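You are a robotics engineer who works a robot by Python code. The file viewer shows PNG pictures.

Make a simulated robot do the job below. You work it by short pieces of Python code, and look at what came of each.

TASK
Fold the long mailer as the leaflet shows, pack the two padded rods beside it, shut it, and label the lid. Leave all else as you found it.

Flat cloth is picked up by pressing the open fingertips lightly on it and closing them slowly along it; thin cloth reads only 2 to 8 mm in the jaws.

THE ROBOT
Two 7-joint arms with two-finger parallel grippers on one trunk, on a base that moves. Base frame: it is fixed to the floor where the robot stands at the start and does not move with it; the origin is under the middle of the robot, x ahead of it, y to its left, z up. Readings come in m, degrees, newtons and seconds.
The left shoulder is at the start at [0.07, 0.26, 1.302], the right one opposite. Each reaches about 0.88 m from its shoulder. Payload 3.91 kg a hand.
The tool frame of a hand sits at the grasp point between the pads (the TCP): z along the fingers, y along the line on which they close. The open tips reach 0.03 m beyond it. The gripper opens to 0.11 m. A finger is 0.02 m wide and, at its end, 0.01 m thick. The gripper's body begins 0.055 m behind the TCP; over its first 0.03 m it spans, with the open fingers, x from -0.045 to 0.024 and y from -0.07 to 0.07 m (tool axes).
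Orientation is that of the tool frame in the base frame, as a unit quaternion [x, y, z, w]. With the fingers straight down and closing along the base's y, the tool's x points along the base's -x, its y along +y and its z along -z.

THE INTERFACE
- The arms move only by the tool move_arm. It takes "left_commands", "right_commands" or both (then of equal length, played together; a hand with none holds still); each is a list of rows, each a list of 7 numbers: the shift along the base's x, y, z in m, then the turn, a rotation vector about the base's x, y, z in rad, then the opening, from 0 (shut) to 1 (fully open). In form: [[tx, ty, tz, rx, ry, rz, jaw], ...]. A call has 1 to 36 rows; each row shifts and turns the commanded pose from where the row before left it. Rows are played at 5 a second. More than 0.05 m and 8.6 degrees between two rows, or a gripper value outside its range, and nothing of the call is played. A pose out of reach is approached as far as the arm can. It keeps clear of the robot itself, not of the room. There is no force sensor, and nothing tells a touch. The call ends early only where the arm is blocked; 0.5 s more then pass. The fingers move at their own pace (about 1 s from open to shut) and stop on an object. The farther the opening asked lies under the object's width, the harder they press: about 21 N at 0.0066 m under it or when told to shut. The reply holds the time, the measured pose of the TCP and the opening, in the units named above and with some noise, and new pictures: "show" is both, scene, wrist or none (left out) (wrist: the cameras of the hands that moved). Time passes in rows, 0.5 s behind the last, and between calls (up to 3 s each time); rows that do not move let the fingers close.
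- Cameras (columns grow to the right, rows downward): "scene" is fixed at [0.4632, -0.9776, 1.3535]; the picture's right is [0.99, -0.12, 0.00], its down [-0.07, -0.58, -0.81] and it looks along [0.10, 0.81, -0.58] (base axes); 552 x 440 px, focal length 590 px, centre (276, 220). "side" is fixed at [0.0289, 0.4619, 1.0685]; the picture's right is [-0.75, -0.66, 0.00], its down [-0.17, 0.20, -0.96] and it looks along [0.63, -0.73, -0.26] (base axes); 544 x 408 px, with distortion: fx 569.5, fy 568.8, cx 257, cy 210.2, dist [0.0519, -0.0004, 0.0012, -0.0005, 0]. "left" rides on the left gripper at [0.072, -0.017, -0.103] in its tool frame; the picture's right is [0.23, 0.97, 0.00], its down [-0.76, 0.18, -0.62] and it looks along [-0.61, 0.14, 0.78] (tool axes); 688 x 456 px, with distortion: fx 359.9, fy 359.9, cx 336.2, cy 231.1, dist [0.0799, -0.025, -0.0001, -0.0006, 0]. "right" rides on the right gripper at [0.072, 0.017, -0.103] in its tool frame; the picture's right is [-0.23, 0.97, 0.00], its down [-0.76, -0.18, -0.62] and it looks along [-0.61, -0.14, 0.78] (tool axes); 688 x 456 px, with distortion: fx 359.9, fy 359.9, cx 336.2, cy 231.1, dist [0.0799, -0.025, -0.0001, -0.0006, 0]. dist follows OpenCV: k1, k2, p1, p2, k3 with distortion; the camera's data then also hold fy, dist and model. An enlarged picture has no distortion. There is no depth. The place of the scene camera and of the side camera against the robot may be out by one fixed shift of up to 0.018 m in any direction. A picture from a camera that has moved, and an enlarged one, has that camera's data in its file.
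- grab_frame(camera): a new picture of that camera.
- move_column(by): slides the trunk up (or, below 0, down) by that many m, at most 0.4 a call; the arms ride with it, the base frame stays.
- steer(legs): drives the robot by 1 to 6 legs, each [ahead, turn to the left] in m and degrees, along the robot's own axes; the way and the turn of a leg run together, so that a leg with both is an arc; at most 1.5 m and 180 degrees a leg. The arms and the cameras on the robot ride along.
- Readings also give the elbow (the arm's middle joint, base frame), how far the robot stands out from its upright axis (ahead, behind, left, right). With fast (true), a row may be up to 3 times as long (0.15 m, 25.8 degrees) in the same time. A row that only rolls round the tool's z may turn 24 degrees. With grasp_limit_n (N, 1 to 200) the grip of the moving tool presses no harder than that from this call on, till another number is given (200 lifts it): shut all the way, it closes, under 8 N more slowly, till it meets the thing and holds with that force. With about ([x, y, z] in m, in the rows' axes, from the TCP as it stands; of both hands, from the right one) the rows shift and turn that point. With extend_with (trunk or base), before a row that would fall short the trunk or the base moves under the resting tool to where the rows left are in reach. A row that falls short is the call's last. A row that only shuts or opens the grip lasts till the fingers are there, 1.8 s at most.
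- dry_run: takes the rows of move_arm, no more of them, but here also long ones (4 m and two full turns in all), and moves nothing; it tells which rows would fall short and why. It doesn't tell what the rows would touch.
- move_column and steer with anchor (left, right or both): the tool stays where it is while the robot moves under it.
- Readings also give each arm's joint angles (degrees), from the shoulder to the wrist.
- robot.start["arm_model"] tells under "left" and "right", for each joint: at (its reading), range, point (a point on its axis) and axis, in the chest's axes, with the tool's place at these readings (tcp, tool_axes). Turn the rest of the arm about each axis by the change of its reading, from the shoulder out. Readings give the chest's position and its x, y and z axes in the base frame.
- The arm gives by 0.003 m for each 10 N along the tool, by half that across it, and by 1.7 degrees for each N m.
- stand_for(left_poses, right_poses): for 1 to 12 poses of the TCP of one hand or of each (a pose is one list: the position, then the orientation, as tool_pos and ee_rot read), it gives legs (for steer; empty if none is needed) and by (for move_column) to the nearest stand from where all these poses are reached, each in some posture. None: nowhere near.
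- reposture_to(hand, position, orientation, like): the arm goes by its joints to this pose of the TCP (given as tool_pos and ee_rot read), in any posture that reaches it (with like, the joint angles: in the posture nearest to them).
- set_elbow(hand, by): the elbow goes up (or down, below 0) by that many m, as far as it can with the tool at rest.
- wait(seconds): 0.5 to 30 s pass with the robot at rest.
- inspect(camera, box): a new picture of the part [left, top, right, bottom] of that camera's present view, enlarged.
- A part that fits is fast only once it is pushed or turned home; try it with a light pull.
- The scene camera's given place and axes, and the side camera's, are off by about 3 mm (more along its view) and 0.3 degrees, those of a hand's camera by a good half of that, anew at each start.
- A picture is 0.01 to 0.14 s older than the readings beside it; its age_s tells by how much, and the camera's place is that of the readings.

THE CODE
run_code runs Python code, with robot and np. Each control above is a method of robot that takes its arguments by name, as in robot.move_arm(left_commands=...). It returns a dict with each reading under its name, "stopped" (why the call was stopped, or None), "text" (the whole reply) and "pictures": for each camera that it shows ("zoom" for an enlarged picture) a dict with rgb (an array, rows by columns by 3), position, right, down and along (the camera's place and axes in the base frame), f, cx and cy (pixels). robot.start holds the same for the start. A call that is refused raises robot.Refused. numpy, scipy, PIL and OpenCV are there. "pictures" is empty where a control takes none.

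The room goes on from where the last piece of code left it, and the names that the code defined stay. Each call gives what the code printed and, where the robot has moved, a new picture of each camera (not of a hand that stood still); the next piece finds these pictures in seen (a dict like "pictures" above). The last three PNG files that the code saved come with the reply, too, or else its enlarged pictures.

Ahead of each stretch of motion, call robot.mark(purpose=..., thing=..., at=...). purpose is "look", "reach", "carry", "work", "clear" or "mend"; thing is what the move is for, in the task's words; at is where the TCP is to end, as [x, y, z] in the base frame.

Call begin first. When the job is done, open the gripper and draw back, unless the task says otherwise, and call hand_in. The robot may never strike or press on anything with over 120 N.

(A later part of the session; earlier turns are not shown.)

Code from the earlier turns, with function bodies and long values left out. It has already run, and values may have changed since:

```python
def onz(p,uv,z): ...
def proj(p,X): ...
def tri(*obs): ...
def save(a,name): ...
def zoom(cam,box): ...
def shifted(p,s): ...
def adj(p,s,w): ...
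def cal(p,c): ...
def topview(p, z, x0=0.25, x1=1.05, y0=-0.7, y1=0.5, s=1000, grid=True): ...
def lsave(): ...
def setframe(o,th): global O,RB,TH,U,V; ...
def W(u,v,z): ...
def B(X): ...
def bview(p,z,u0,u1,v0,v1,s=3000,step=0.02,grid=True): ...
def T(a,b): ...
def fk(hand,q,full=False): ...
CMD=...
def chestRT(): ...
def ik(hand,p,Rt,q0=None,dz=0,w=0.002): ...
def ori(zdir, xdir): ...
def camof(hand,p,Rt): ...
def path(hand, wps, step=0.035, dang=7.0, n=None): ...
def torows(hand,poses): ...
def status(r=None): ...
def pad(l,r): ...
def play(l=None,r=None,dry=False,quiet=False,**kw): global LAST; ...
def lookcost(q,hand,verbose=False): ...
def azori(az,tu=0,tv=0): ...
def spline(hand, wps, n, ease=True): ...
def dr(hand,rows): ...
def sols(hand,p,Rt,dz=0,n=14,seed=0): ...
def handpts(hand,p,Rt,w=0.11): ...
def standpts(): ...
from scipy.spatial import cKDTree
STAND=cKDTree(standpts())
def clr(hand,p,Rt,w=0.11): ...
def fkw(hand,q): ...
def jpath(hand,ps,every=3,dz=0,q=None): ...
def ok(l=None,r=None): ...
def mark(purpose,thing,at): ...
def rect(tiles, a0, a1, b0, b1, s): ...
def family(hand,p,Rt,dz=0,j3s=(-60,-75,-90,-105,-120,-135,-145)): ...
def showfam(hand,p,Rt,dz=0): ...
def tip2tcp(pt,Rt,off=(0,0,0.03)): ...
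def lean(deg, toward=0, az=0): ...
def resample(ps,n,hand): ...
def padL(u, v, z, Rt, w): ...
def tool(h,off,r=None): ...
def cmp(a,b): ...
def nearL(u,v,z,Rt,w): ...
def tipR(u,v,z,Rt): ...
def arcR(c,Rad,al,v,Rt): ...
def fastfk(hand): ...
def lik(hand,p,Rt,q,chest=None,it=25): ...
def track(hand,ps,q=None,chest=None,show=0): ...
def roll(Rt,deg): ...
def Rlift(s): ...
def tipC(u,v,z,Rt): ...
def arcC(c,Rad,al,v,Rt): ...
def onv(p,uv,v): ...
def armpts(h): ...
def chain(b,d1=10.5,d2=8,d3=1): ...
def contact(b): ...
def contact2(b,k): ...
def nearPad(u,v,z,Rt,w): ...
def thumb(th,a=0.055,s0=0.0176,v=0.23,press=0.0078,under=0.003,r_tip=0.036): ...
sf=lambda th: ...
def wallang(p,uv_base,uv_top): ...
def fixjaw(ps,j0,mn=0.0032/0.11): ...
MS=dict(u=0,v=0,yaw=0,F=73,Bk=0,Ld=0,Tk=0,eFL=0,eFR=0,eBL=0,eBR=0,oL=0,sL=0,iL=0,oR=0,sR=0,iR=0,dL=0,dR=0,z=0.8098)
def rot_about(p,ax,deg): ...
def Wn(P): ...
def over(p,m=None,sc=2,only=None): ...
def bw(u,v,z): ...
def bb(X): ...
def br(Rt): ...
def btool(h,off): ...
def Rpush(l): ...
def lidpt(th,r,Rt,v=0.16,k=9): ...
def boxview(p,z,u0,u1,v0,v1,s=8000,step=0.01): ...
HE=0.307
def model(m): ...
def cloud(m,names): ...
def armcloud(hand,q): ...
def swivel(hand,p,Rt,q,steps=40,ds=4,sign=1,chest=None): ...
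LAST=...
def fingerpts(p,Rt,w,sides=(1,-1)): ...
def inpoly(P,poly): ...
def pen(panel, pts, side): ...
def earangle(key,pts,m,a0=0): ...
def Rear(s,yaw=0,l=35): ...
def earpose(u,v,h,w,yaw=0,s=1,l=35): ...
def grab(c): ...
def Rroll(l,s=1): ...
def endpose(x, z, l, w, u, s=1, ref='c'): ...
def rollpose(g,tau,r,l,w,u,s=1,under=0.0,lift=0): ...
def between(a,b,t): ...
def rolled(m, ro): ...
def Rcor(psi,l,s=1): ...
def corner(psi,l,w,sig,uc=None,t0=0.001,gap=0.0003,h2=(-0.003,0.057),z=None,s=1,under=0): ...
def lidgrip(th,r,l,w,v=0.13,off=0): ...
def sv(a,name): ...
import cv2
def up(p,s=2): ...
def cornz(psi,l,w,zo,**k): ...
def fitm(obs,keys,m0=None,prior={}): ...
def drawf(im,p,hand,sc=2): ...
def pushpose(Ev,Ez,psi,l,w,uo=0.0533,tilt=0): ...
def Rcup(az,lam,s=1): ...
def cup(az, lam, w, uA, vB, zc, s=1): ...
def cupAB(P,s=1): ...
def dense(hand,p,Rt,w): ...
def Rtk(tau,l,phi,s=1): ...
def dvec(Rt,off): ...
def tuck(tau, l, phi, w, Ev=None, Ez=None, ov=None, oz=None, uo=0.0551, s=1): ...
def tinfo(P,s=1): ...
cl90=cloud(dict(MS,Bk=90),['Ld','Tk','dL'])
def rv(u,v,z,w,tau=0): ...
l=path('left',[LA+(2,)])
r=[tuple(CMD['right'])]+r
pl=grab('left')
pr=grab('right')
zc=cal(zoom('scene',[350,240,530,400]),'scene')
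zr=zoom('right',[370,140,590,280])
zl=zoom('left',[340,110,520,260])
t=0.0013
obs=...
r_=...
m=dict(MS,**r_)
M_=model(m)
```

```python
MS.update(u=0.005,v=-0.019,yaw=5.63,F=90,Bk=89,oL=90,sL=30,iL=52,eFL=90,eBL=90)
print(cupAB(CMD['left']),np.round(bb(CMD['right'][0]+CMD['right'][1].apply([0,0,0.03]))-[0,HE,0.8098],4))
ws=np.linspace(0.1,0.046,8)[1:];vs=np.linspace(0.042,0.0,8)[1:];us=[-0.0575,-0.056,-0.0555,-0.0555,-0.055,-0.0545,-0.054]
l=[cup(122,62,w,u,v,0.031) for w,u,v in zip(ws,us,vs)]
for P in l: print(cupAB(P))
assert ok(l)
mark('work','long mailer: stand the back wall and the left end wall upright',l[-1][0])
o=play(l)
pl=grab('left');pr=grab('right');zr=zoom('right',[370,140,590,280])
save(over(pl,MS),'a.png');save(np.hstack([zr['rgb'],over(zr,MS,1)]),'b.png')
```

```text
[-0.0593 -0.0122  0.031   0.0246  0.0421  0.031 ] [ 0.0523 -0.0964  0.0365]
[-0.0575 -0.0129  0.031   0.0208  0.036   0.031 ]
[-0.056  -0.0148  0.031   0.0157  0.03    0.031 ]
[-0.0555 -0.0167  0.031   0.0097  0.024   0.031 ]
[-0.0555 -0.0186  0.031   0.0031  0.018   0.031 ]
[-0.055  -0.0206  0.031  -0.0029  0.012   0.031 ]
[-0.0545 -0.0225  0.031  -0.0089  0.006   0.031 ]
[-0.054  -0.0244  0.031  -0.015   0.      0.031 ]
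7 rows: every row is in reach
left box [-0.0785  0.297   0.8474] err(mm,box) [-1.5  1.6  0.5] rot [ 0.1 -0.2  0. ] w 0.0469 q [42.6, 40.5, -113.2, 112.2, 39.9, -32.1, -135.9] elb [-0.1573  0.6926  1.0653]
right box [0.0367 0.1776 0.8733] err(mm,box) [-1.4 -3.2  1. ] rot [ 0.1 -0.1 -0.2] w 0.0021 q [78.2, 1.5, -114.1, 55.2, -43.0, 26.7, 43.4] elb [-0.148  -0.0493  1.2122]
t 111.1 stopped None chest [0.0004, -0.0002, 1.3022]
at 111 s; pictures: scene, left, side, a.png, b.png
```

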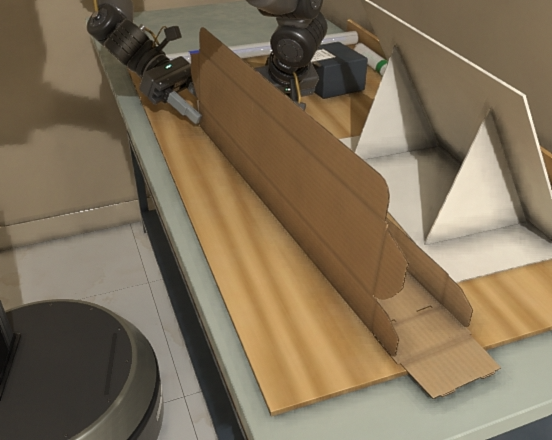

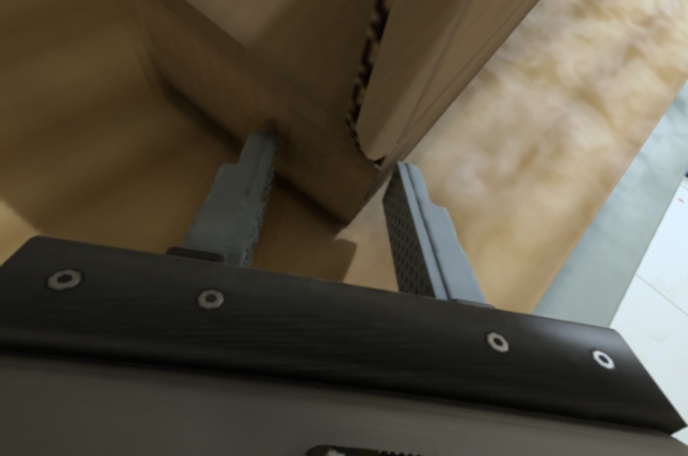

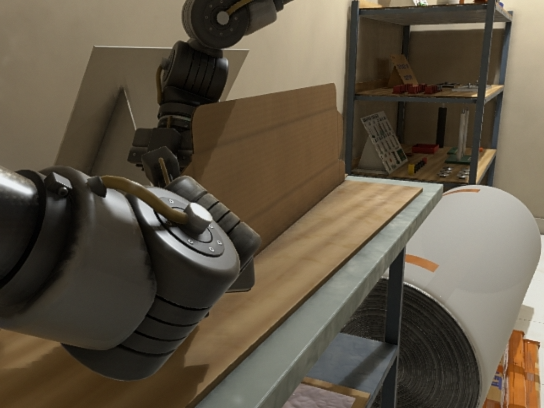

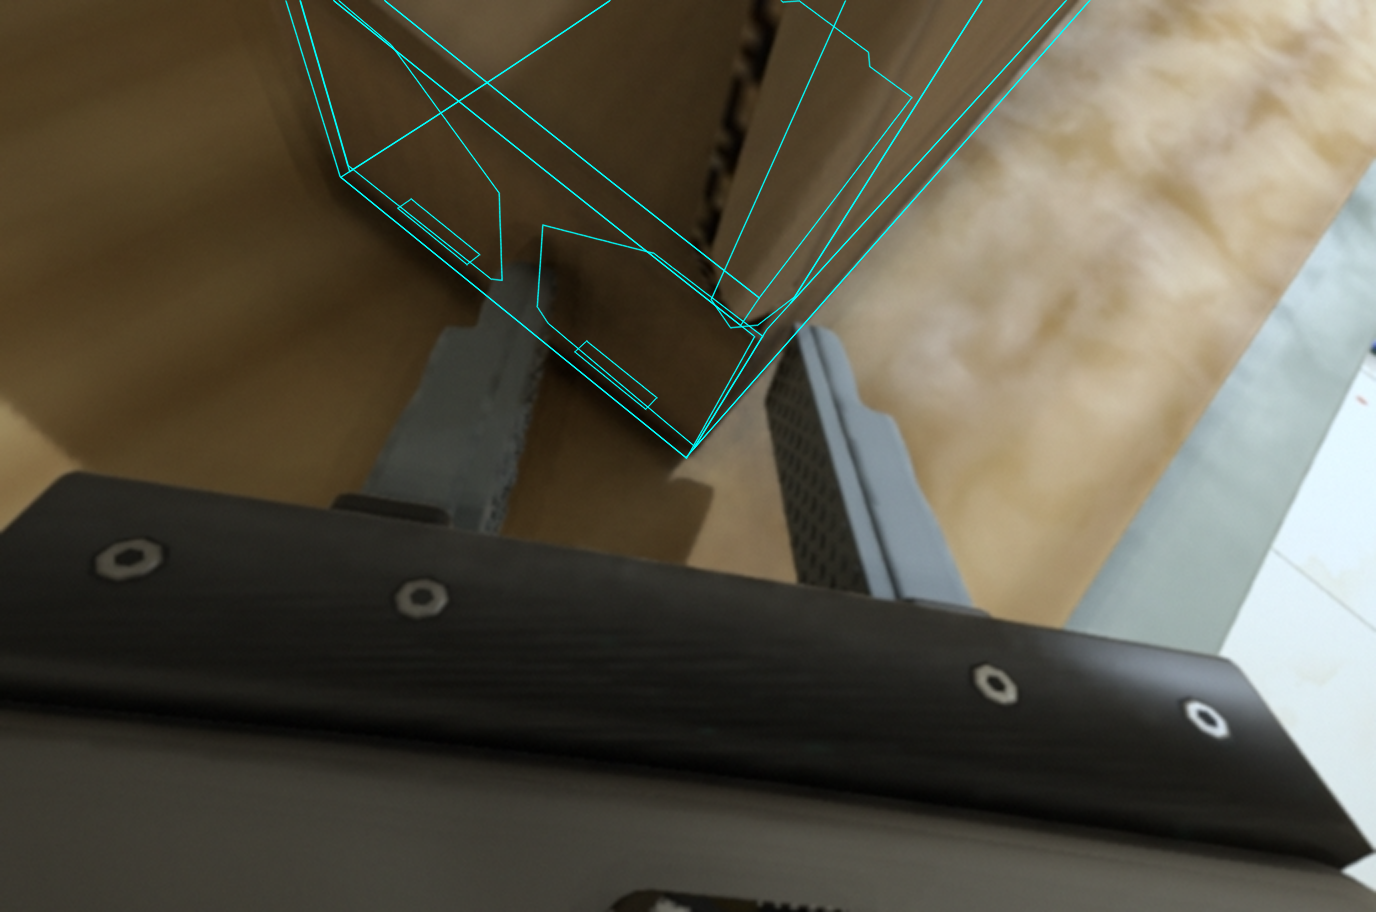

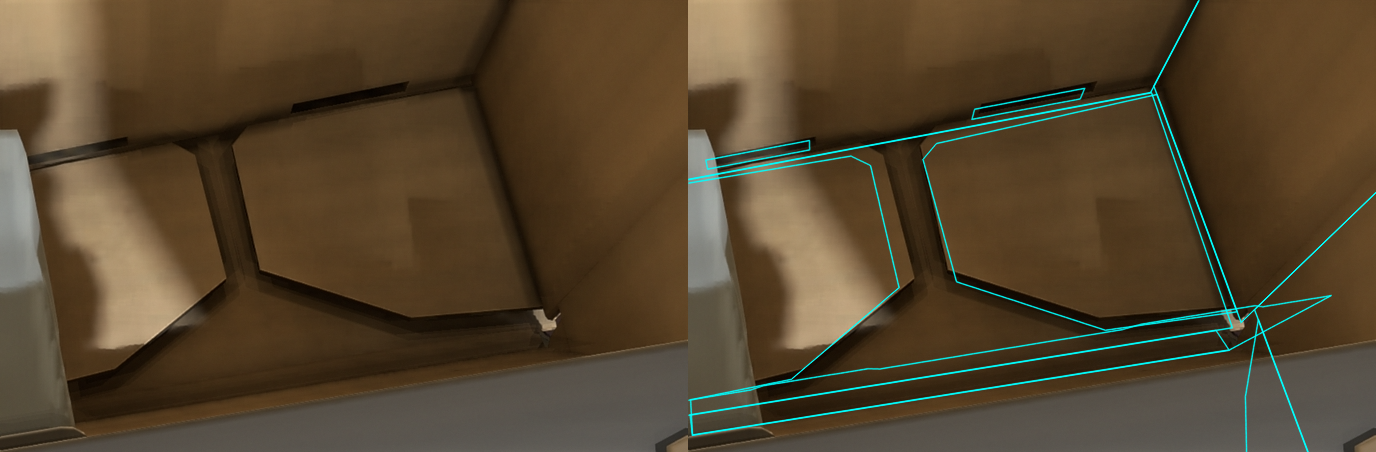

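```python
zc=cal(zoom('scene',[350,240,530,400]),'scene');zl=zoom('left',[280,60,440,240]);zs=cal(zoom('side',[170,70,370,220]),'side')
save(zc['rgb'],'a.png');save(cv2.resize(zl['rgb'],None,fx=2,fy=2,interpolation=cv2.INTER_CUBIC),'b.png');save(np.hstack([zs['rgb'],over(zs,MS,1)]),'c.png')
```

```text
at 111 s; pictures: a.png, b.png, c.png
```

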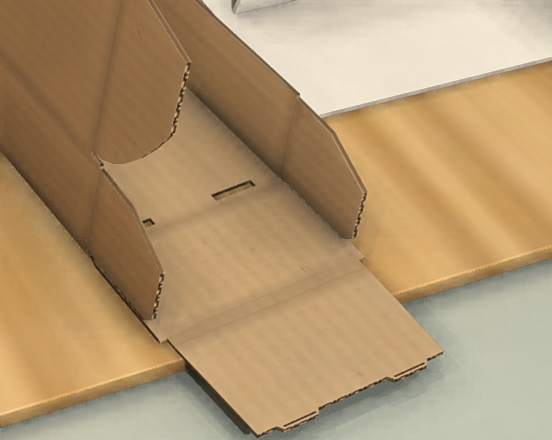

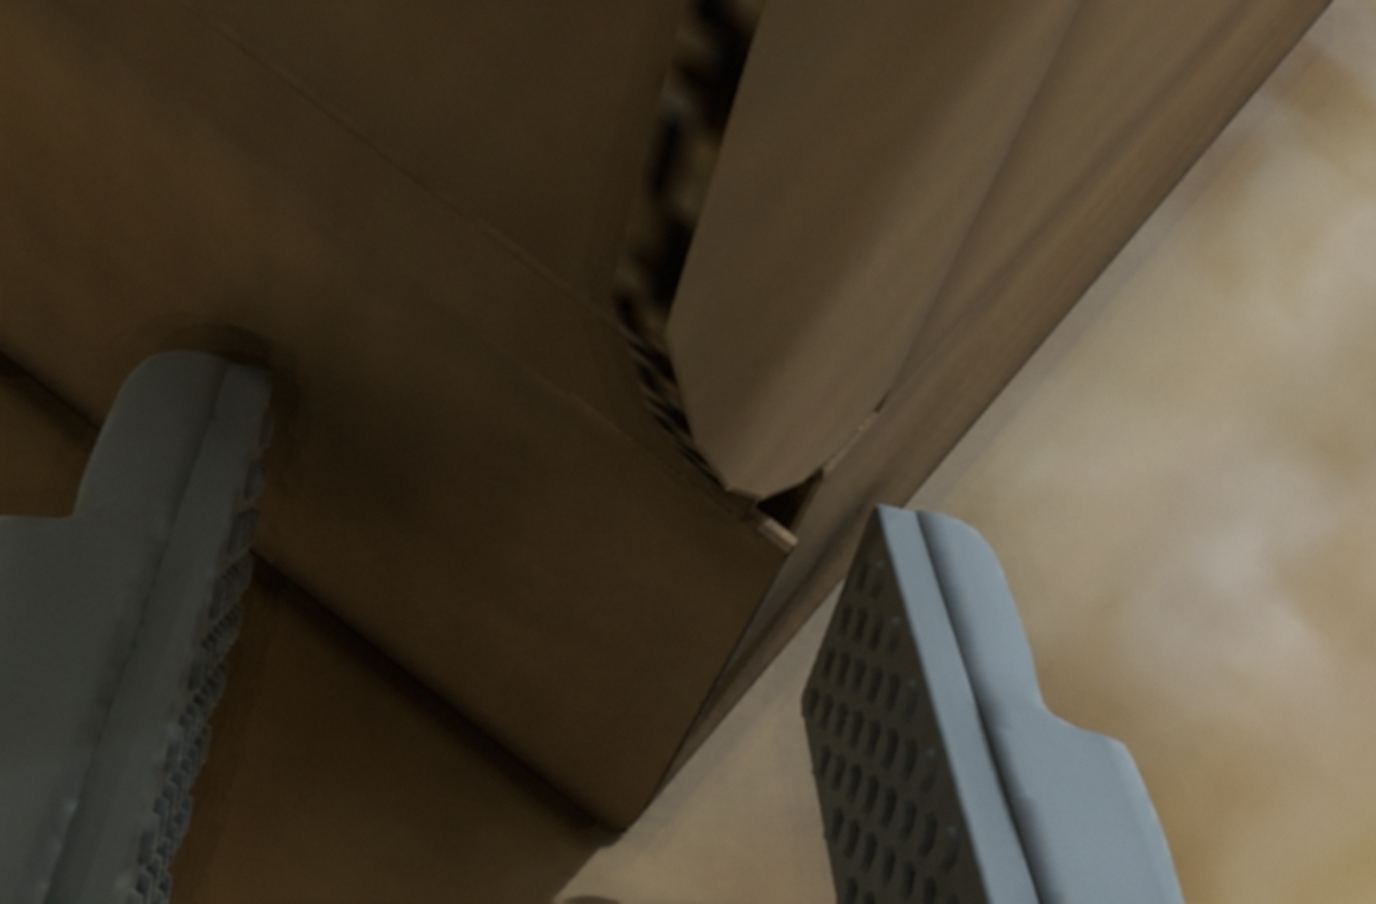

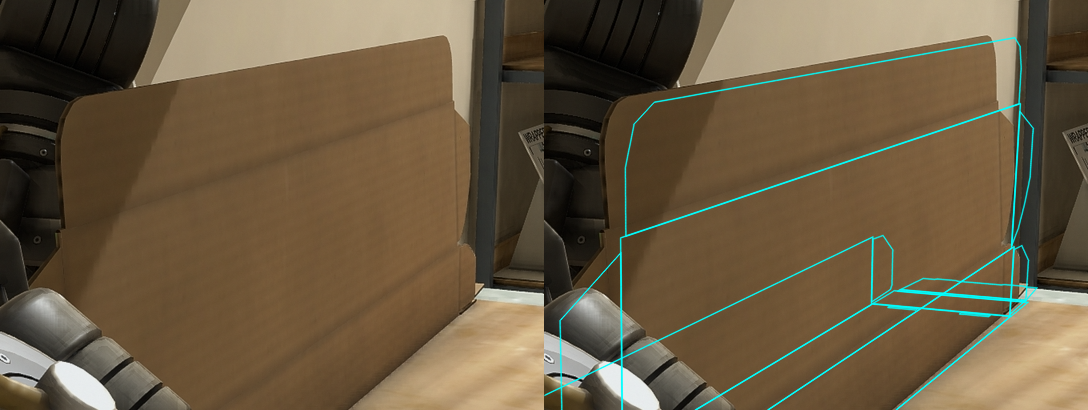

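```python
t=0.0013
obs=[(zc,(211,194),'slotR1',0,t),(zc,(251,180),'slotR1',1,t),(zc,(256,186),'slotR1',2,t),(zc,(215,201),'slotR1',3,t),(zc,(443,352),'iR',2,t),(zc,(255,433),'iR',11,t),(zc,(298,94),'F',1),(zc,(101,167),'Bk',0),
(zr,(295,103),'slotL-1',0,t),(zr,(409,82),'slotL-1',1,t),(zr,(128,137),'slotL1',0,t),(zr,(552,314),'Bk',3),(zr,(412,318),'eBL',4),(zr,(116,370),'eFL',4),
(zl,(397,272),'oL',3),(zl,(311,413),'oL',0),(zs,(64,228),'Ld',3),(zs,(453,100),'Ld',0)]
r_=fitm(obs,['u','v','z','yaw','roll','pitch','F','Bk','oL','Ld'],dict(MS,roll=0,pitch=0),prior=dict(z=0.5,roll=0.5,pitch=0.5))
m=dict(MS,**r_);M_=model(m)
print('corner',np.round(bb(Wn(M_['bot'][2])[0])-[0,HE,0.8098],4),'back',np.round(bb(Wn(M_['bot'][3])[0])-[0,HE,0.8098],4))
w_=LAST['left_gripper_width']
print('A',np.round(btool('left',[0.009,w_/2,0.03])-[0,HE,0.8098],4),np.round(btool('left',[0.009,-w_/2,0.03])-[0,HE,0.8098],4),'right',np.round(btool('right',[0,0,0.03])-[0,HE,0.8098],4))
```

```text
{'u': 0.0078, 'v': -0.0214, 'z': 0.8104, 'yaw': 6.3712, 'roll': 0.1011, 'pitch': -0.1056, 'F': 91.6504, 'Bk': 91.6377, 'oL': 86.9335, 'Ld': 1.1754} res [0.4 0.4 0.  0.9 0.1 1.  0.6 0.8 0.7 0.5 0.3 0.7 0.5 0.1 0.  1.3 2.8 1.3]
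corner [ 0.0524 -0.002  -0.0001] back [-0.0552 -0.0034  0.0001]
A [-0.0557 -0.0228  0.0314] [-0.0159  0.002   0.0316] right [ 0.0507 -0.0995  0.0375]
at 111 s; pictures: none, as the robot has not moved
```

```python
MS.update(u=0.0078,v=-0.0214,yaw=6.37,F=89,Bk=89,oL=89)
print(cupAB(CMD['left']),np.round(bb(CMD['right'][0]+CMD['right'][1].apply([0,0,0.03]))-[0,HE,0.8098],4))
LA=cup(122,62,0.046,-0.0548,0.0024,0.031);l=path('left',[LA+(2,)])
n=6;r=[]
for i in range(1,n+1):
    f=i/n;w=0.0026+(0.08-0.0026)*f;P=tuck(30,13*f,19*f,w,ov=-0.097-0.004*f,oz=0.0368+0.003*f,uo=0.0545)
    r.append((P[0],P[1],min(0.08,0.0026+(0.08-0.0026)*(i+0.7)/n)/0.11))
print(*tinfo(P));D=dense('right',*P[:2],0);print('lid',cl90.query(D)[0].min(),'stand',STAND.query(D)[0].min())
assert ok(l,r)
mark('reach','long mailer: left inner wall',r[-1][0])
o=play(l,r)
pr=grab('right');zr=zoom('right',[300,120,640,330])
save(over(pr,MS),'a.png');save(np.hstack([zr['rgb'],over(zr,MS,1)]),'b.png')
```

```text
[-0.0529 -0.021   0.031  -0.0135  0.0029  0.031 ] [ 0.0525 -0.0944  0.0365]
E [ -8 -71  75] low [-15 -86  68] out [ 62 -94  43] [  55 -108   37]
lid 0.025199234331832764 stand 0.04055144112632436
6 rows: every row is in reach
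left box [-0.0806  0.2942  0.8472] err(mm,box) [-1.3  0.   0.3] rot [ 0.1 -0.  -0.4] w 0.0469 q [42.0, 40.0, -113.0, 112.4, 40.8, -32.9, -136.7] elb [-0.1559  0.6927  1.0628]
right box [0.0152 0.1826 0.8914] err(mm,box) [-0.1 -0.9  0.6] rot [-0.1 -0.2 -0.4] w 0.081 q [78.9, -6.7, -115.4, 41.0, -59.0, 41.9, 59.4] elb [-0.141   0.0028  1.2168]
t 112.7 stopped None chest [-0.0006, 0.0016, 1.3003]
at 113 s; pictures: scene, right, side, a.png, b.png
```

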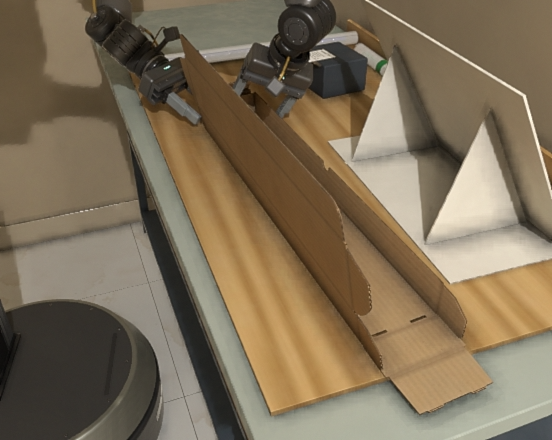

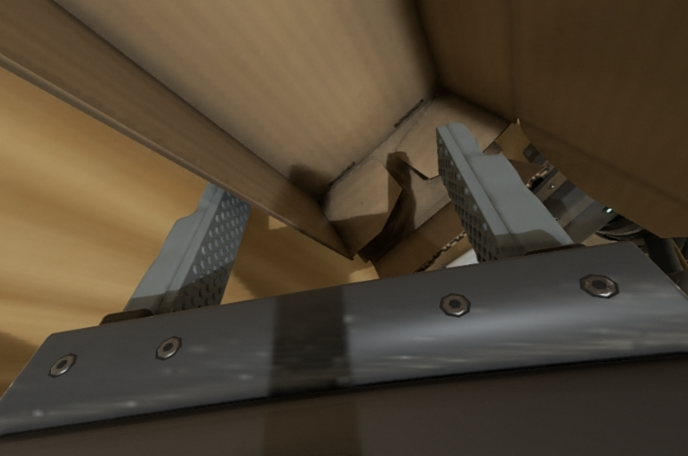

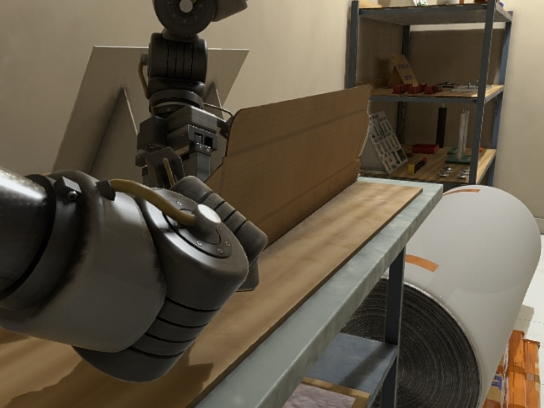

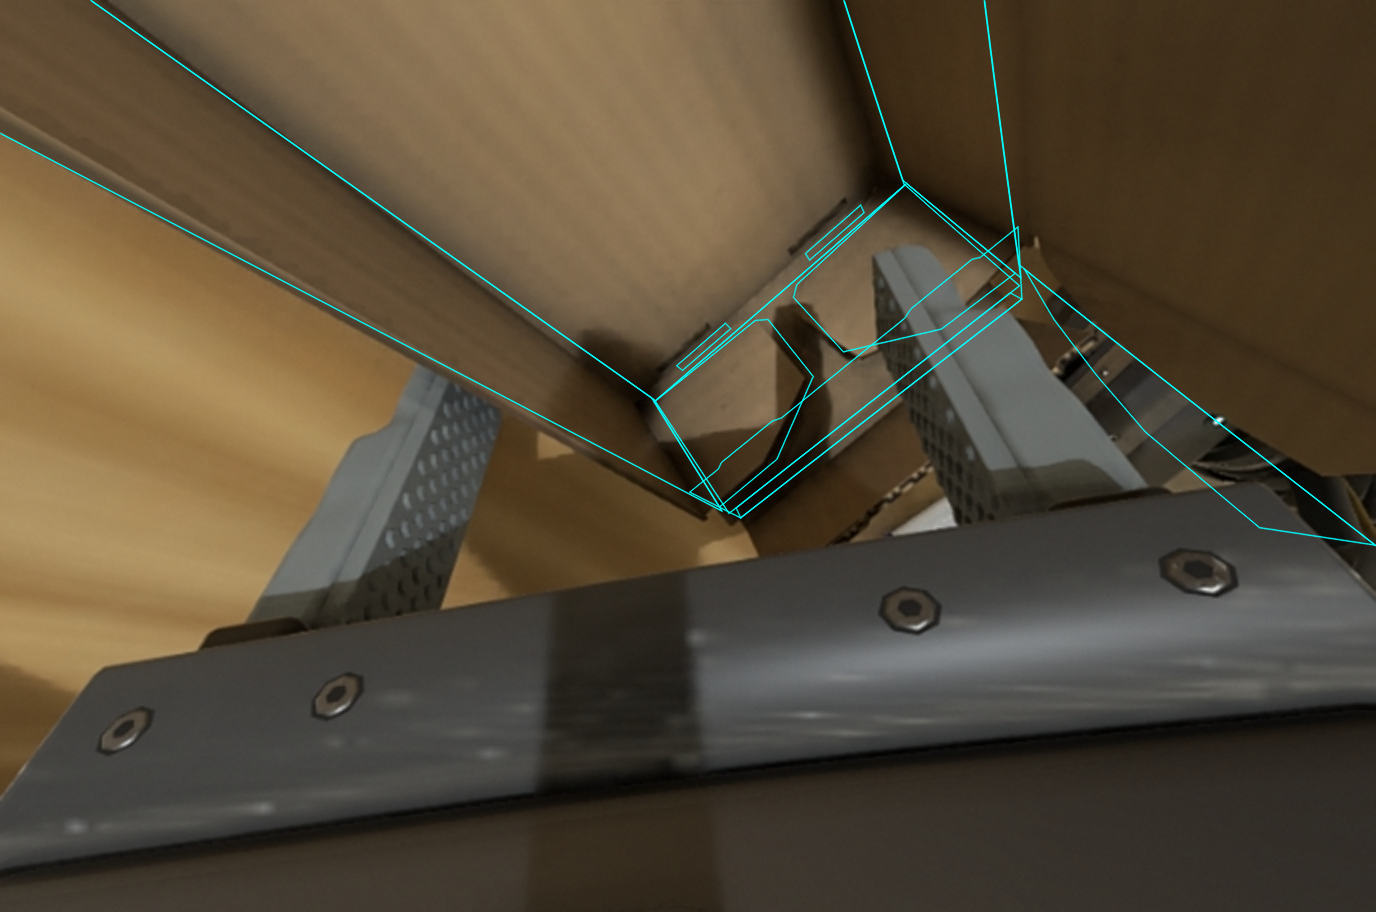

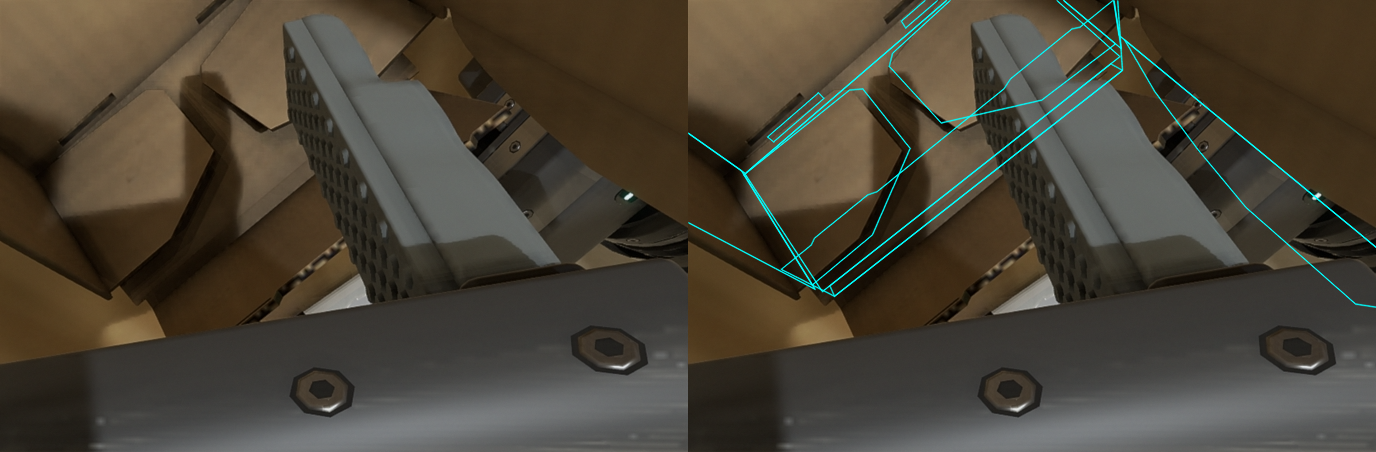

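```python
zc=cal(zoom('scene',[345,265,525,425]),'scene');zr=zoom('right',[305,80,565,295]);pl=grab('left')
save(zc['rgb'],'a.png');save(cv2.resize(zr['rgb'],None,fx=2,fy=2,interpolation=cv2.INTER_CUBIC),'b.png');save(up(pl),'c.png')
```

```text
at 113 s; pictures: a.png, b.png, c.png
```

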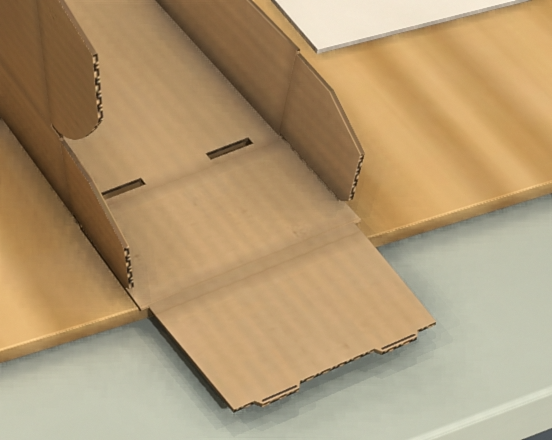

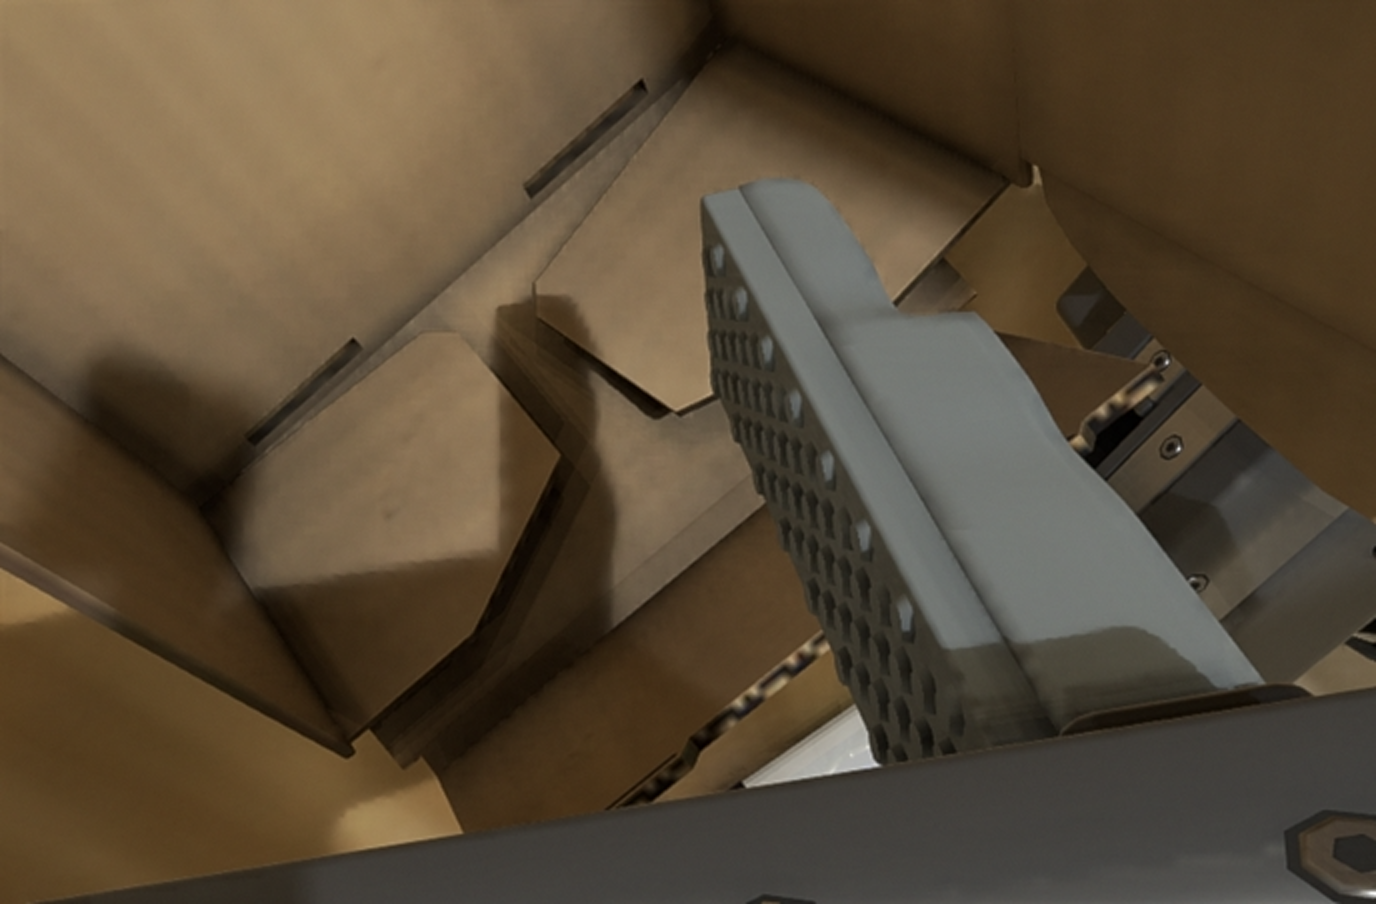

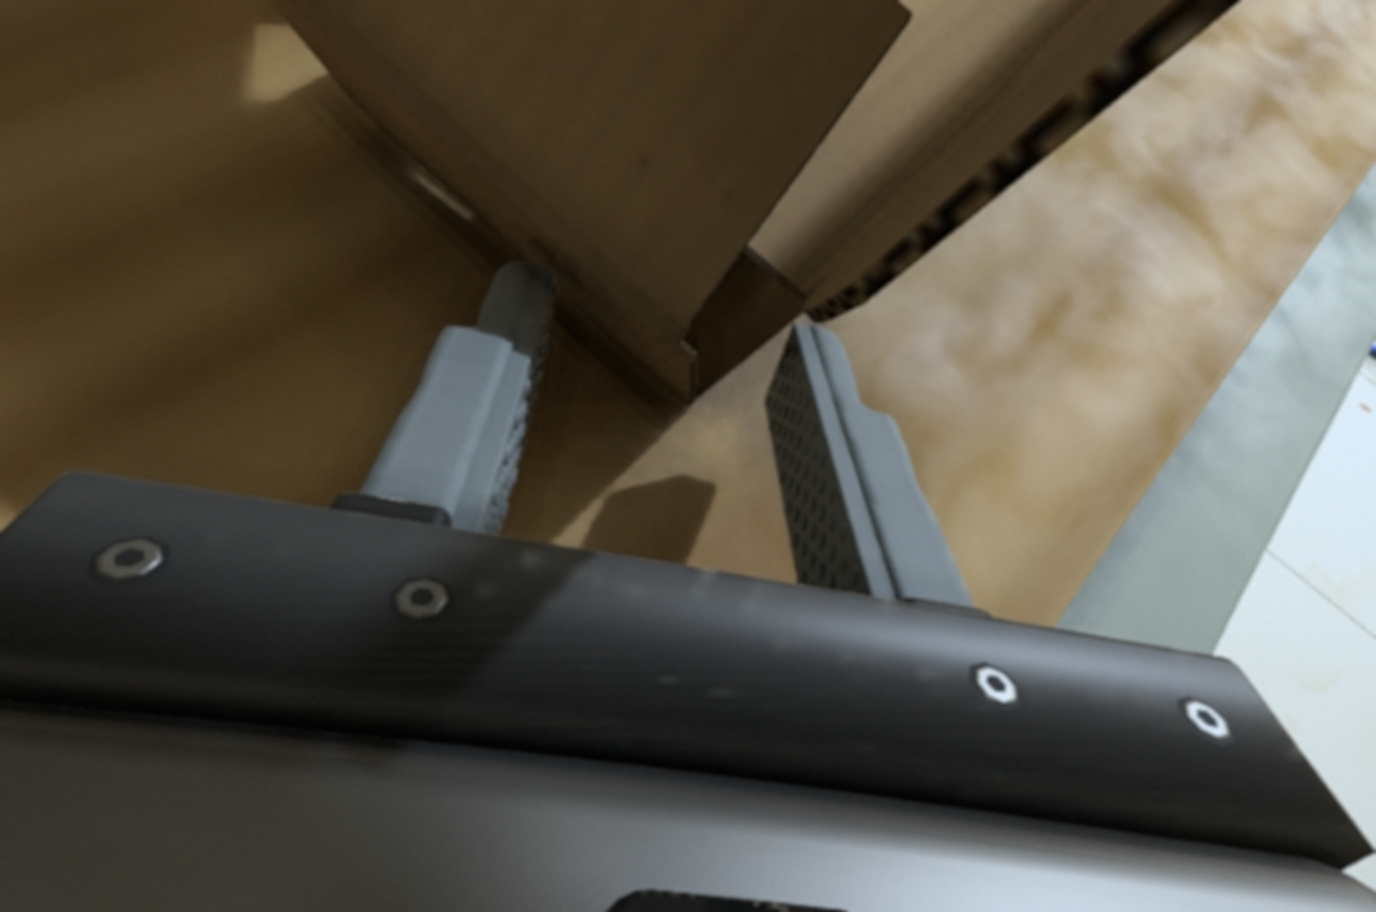

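```python
t=0.0013
obs=[(zc,(206,153),'slotR1',0,t),(zc,(249,138),'slotR1',1,t),(zc,(253,144),'slotR1',2,t),(zc,(210,159),'slotR1',3,t),(zc,(142,178),'slotR-1',0,t),(zc,(437,322),'iR',2,t),(zc,(234,409),'iR',11,t),(zc,(299,52),'F',1),(zc,(63,140),'Bk',0),
(zr,(262,94),'slotL-1',0,t),(zr,(321,39),'slotL-1',1,t),(zr,(177,168),'slotL1',0,t),(zr,(122,219),'slotL1',1,t),(zr,(514,90),'Bk',3),(zr,(174,376),'F',2),(zr,(204,382),'oL',2),(zr,(582,186),'iL',11),(zr,(346,374),'iL',6),
(pl,(346,176),'oL',3),(pl,(346,199),'oL',0),(pl,(455,8),'iL',11),(pl,(403,154),'Bk',3)]
r_=fitm(obs,['u','v','z','yaw','roll','pitch','F','Bk','oL','sL','iL'],dict(MS,roll=0,pitch=0),prior=dict(z=0.3,roll=0.3,pitch=0.3))
m=dict(MS,**r_);M_=model(m)
print('corner',np.round(bb(Wn(M_['bot'][2])[0])-[0,HE,0.8098],4),'back',np.round(bb(Wn(M_['bot'][3])[0])-[0,HE,0.8098],4))
print('iL',np.round([bb(x)-[0,HE,0.8098] for x in Wn(M_['iL'][[0,1,2,11]])],4))
save(over(zr,m),'a.png');save(over(pl,m),'b.png')
```

```text
{'u': 0.0013, 'v': -0.0345, 'z': 0.8129, 'yaw': 4.0535, 'roll': -2.8334, 'pitch': 0.0292, 'F': 88.441, 'Bk': 81.1853, 'oL': 68.4533, 'sL': 21.7783, 'iL': 48.5531} res [0.4 0.4 0.3 1.  0.4 0.4 0.6 0.4 1.  0.5 0.4 0.7 0.2 0.3 0.4 1.1 0.1 0.2 0.8 2.1 0.  1.4]
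corner [ 0.0582 -0.0147  0.0059] back [-0.0492 -0.0104  0.0006]
iL [[-0.0483  0.0088  0.0552]
 [ 0.0535  0.0047  0.0603]
 [ 0.0468 -0.0331  0.0933]
 [-0.048  -0.0292  0.0886]]
at 113 s; pictures: a.png, b.png
```

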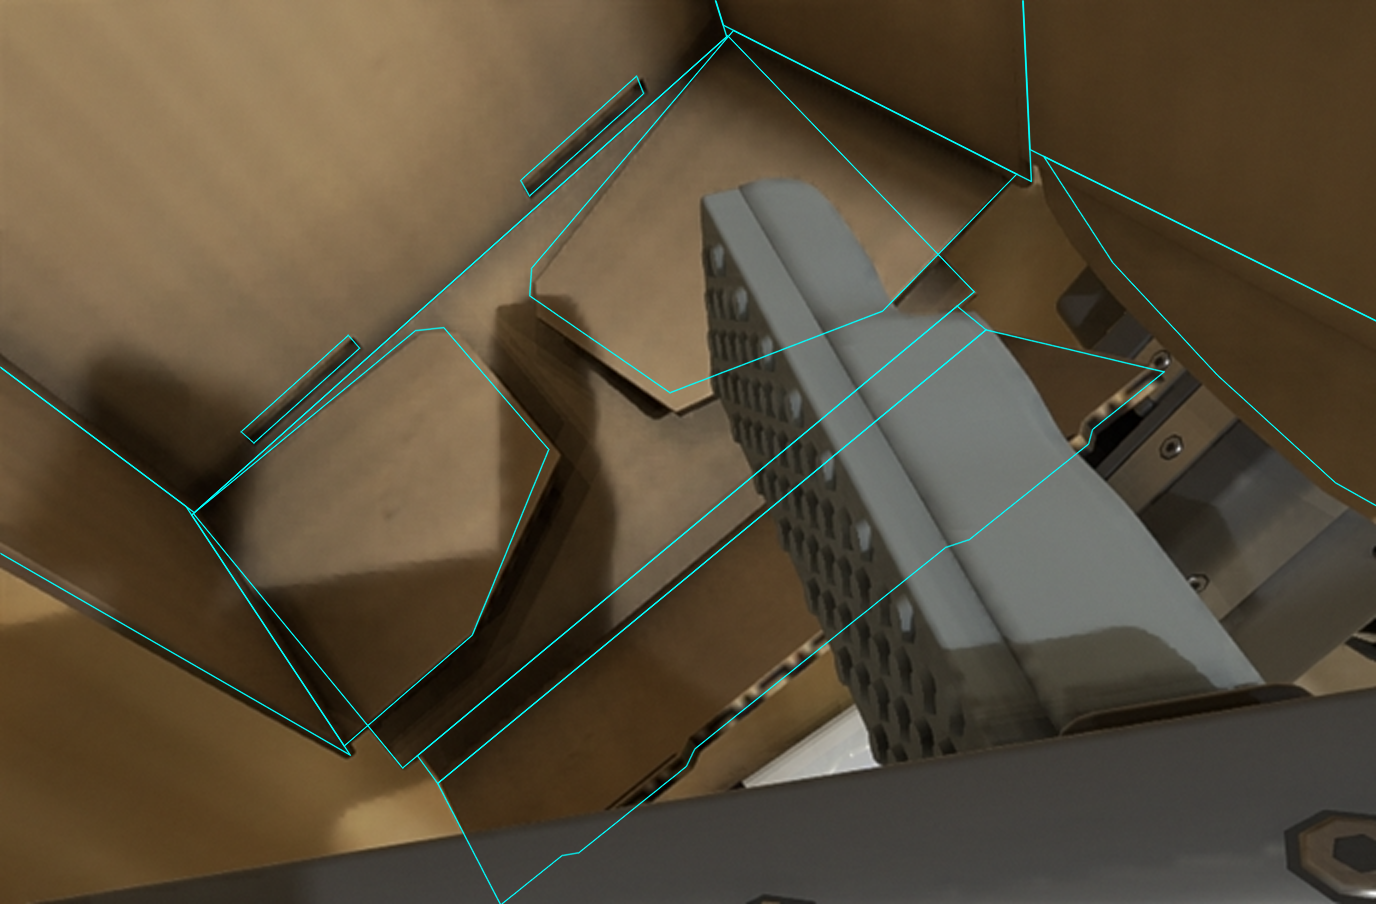

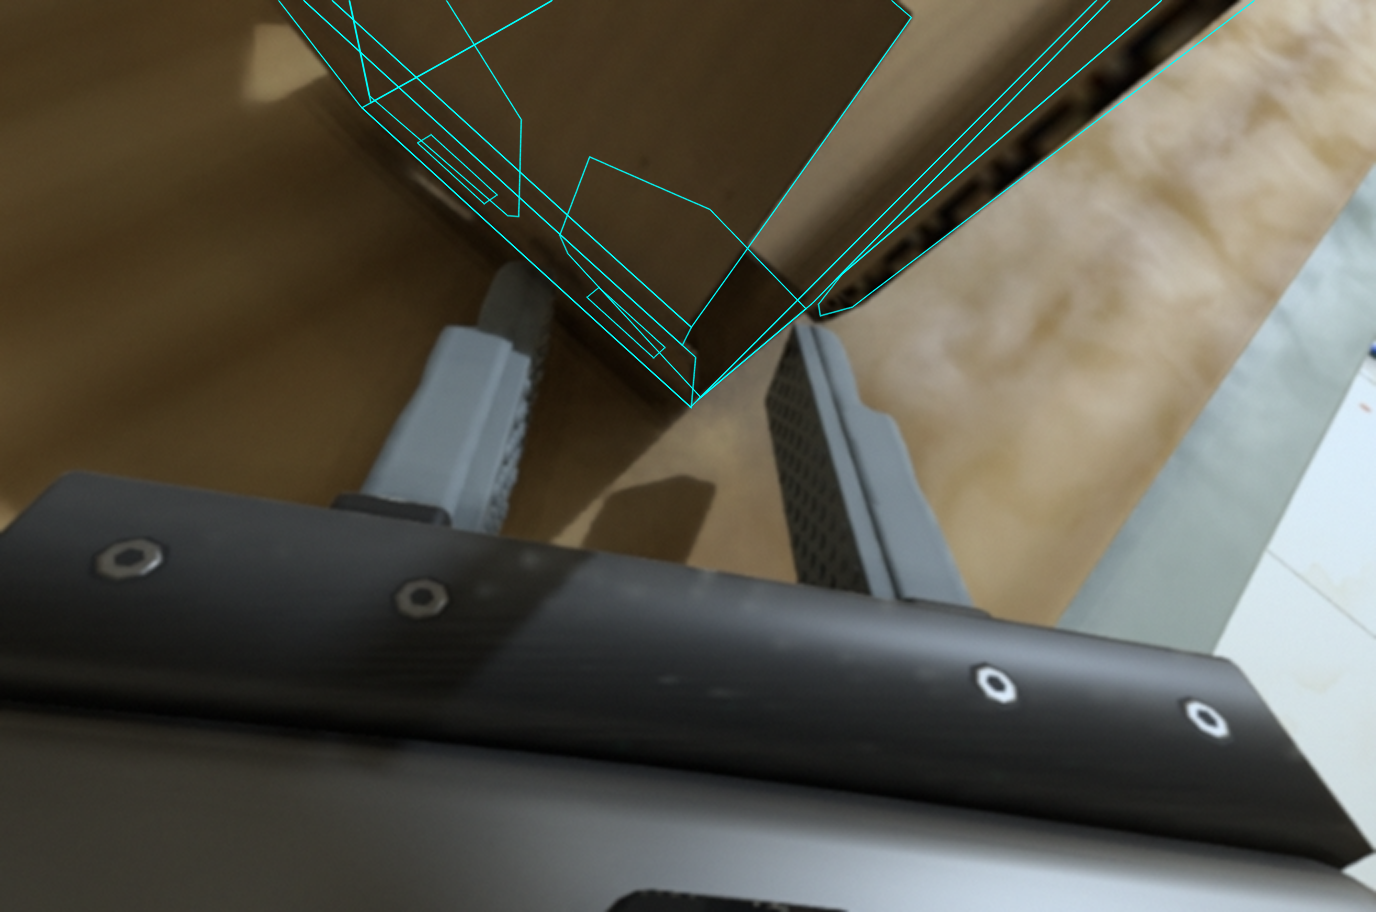

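```python
LA=cup(122,62,0.1,-0.0548,0.024,0.031);l=path('left',[LA+(5,)]);print(cupAB(LA))
VP=-0.15
wp=[tuck(29,9,13,0.07,ov=-0.101,oz=0.037,uo=0.061)+(2,),tuck(27,3,5,0.05,ov=-0.118,oz=0.034,uo=0.075)+(2,),tuck(25,0,0,0.036,ov=VP,oz=0.028,uo=0.076)+(2,),rv(0.059,HE+VP,0.0275,0.012,25)+(2,),rv(0.0528,HE+VP,0.027,0.0,25)+(2,),(None,None,0,1)]
r=path('right',wp)
for P in r: D=dense('right',P[0],P[1],0);print(*tinfo(P)[1::2],round(P[2]*0.11,3),'stand',round(STAND.query(D)[0].min(),3),'minz',round(D[:,2].min()-0.8098,3))
print(ok(l,r));print(track('right',r,show=3)[:3])
# clearance of the later left sandwich against this right hand
rp=cKDTree(dense('right',*r[-1][:2],0))
for a in[(0.0013,0.04,0,0.04),(0.0013,0.018,0,0.009)]:
    P=endpose(a[0],a[1],a[2],a[3],0.03,1,'o');print(rp.query(dense('left',P[0]+bw(0,-0.012,0)-bw(0,0,0),P[1],0))[0].min())
```

```text
[-0.0548 -0.029   0.031   0.03    0.024   0.031 ]
[ -4 -75  67] [-10 -90  60] [ 65 -93  42] 0.075 stand 0.046 minz 0.09
[  1 -79  60] [ -5 -95  53] [ 66 -93  41] 0.07 stand 0.051 minz 0.09
[ 14 -93  51] [  10 -109   43] [  72 -101   40] 0.06 stand 0.053 minz 0.092
[  27 -106   43] [  25 -122   35] [  77 -110   38] 0.05 stand 0.055 minz 0.094
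[  34 -124   37] [  33 -140   29] [  77 -126   35] 0.043 stand 0.058 minz 0.094
[  40 -142   32] [  40 -158   24] [  76 -142   32] 0.036 stand 0.055 minz 0.094
[  46 -142   32] [  46 -158   24] [  70 -142   32] 0.024 stand 0.055 minz 0.094
[  53 -142   31] [  53 -158   24] [  65 -142   31] 0.012 stand 0.054 minz 0.094
[  53 -142   31] [  53 -158   23] [  59 -142   31] 0.006 stand 0.056 minz 0.093
[  53 -142   31] [  53 -158   23] [  53 -142   31] 0.0 stand 0.059 minz 0.093
[  53 -142   31] [  53 -158   23] [  53 -142   31] 0.0 stand 0.059 minz 0.093
11 rows: every row is in reach
True
1 [  79.   -5. -115.   43.  -57.   40.   57.] 0.0 elb [-0.14 -0.    1.22] stand 0.05
4 [  79.   -1. -116.   49.  -49.   31.   46.] 0.0 elb [-0.15 -0.03  1.22] stand 0.056
7 [  79.    2. -118.   51.  -45.   29.   40.] 0.0 elb [-0.15 -0.05  1.22] stand 0.056
10 [  79.    3. -117.   54.  -45.   27.   40.] 0.0001 elb [-0.15 -0.06  1.22] stand 0.06
11 [  79.    3. -117.   54.  -45.   27.   40.] 0.0001 elb [-0.15 -0.06  1.22] stand 0.06
(np.float64(7.655366898901456e-05), np.float64(20.657837775077624), np.float64(4.153187208012113))
0.044535662114575394
0.05997908711759492
at 113 s; pictures: scene, side
```

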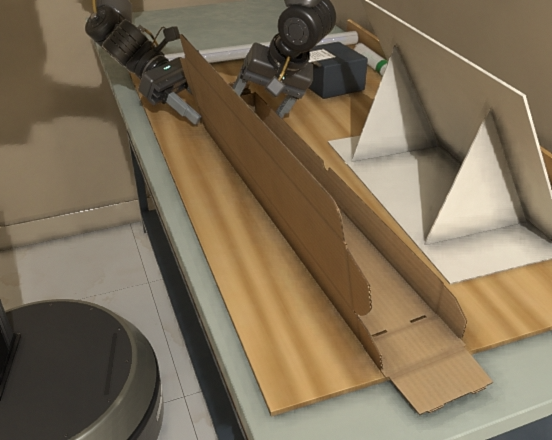

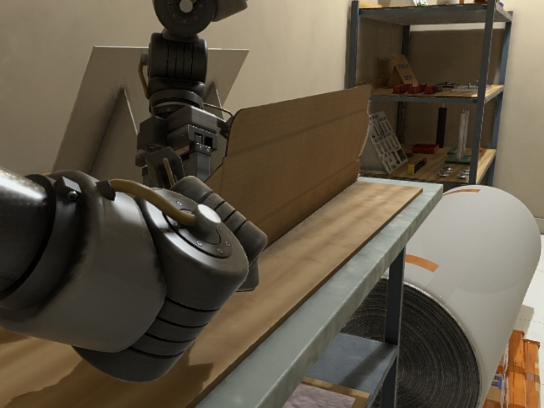

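```python
l=path('left',[cup(122,62,0.1,-0.0552,0.026,0.031)+(4,),cup(122,62,0.1,-0.0552,0.027,0.031)+(1,),cup(122,62,0.1,-0.0548,0.027,0.036)+(2,)])
r=[tuple(CMD['right'])]+r
mark('mend','long mailer: pinch the front wall again after the box slid',r[-1][0])
o=play(l,r)
MS.update(v=MS['v']-0.012,F=90,Bk=87,oL=44,sL=22,iL=49,eFL=80,eBL=80)
zc=cal(zoom('scene',[345,255,525,415]),'scene');zr=zoom('right',[350,130,570,290]);pl=grab('left')
save(np.hstack([zc['rgb'],over(zc,MS,1)]),'a.png');save(cv2.resize(zr['rgb'],None,fx=2,fy=2,interpolation=cv2.INTER_CUBIC),'b.png');save(over(pl,MS),'c.png')
```

```text
left box [-0.0583  0.3068  0.8517] err(mm,box) [-0.6 -0.1 -0.2] rot [ 0.   0.  -0.2] w 0.1002 q [45.5, 42.0, -113.8, 111.8, 37.6, -31.7, -131.9] elb [-0.1462  0.6972  1.0794]
right box [0.0443 0.1286 0.8641] err(mm,box) [0.  0.7 0.1] rot [-0.1  0.  -0.9] w 0.0033 q [80.1, 3.4, -119.0, 55.1, -43.0, 26.8, 43.3] elb [-0.149  -0.0656  1.2212]
t 116.3 stopped None chest [-0.0006, 0.0013, 1.3002]
at 116 s; pictures: scene, right, left, side, a.png, b.png, c.png
```

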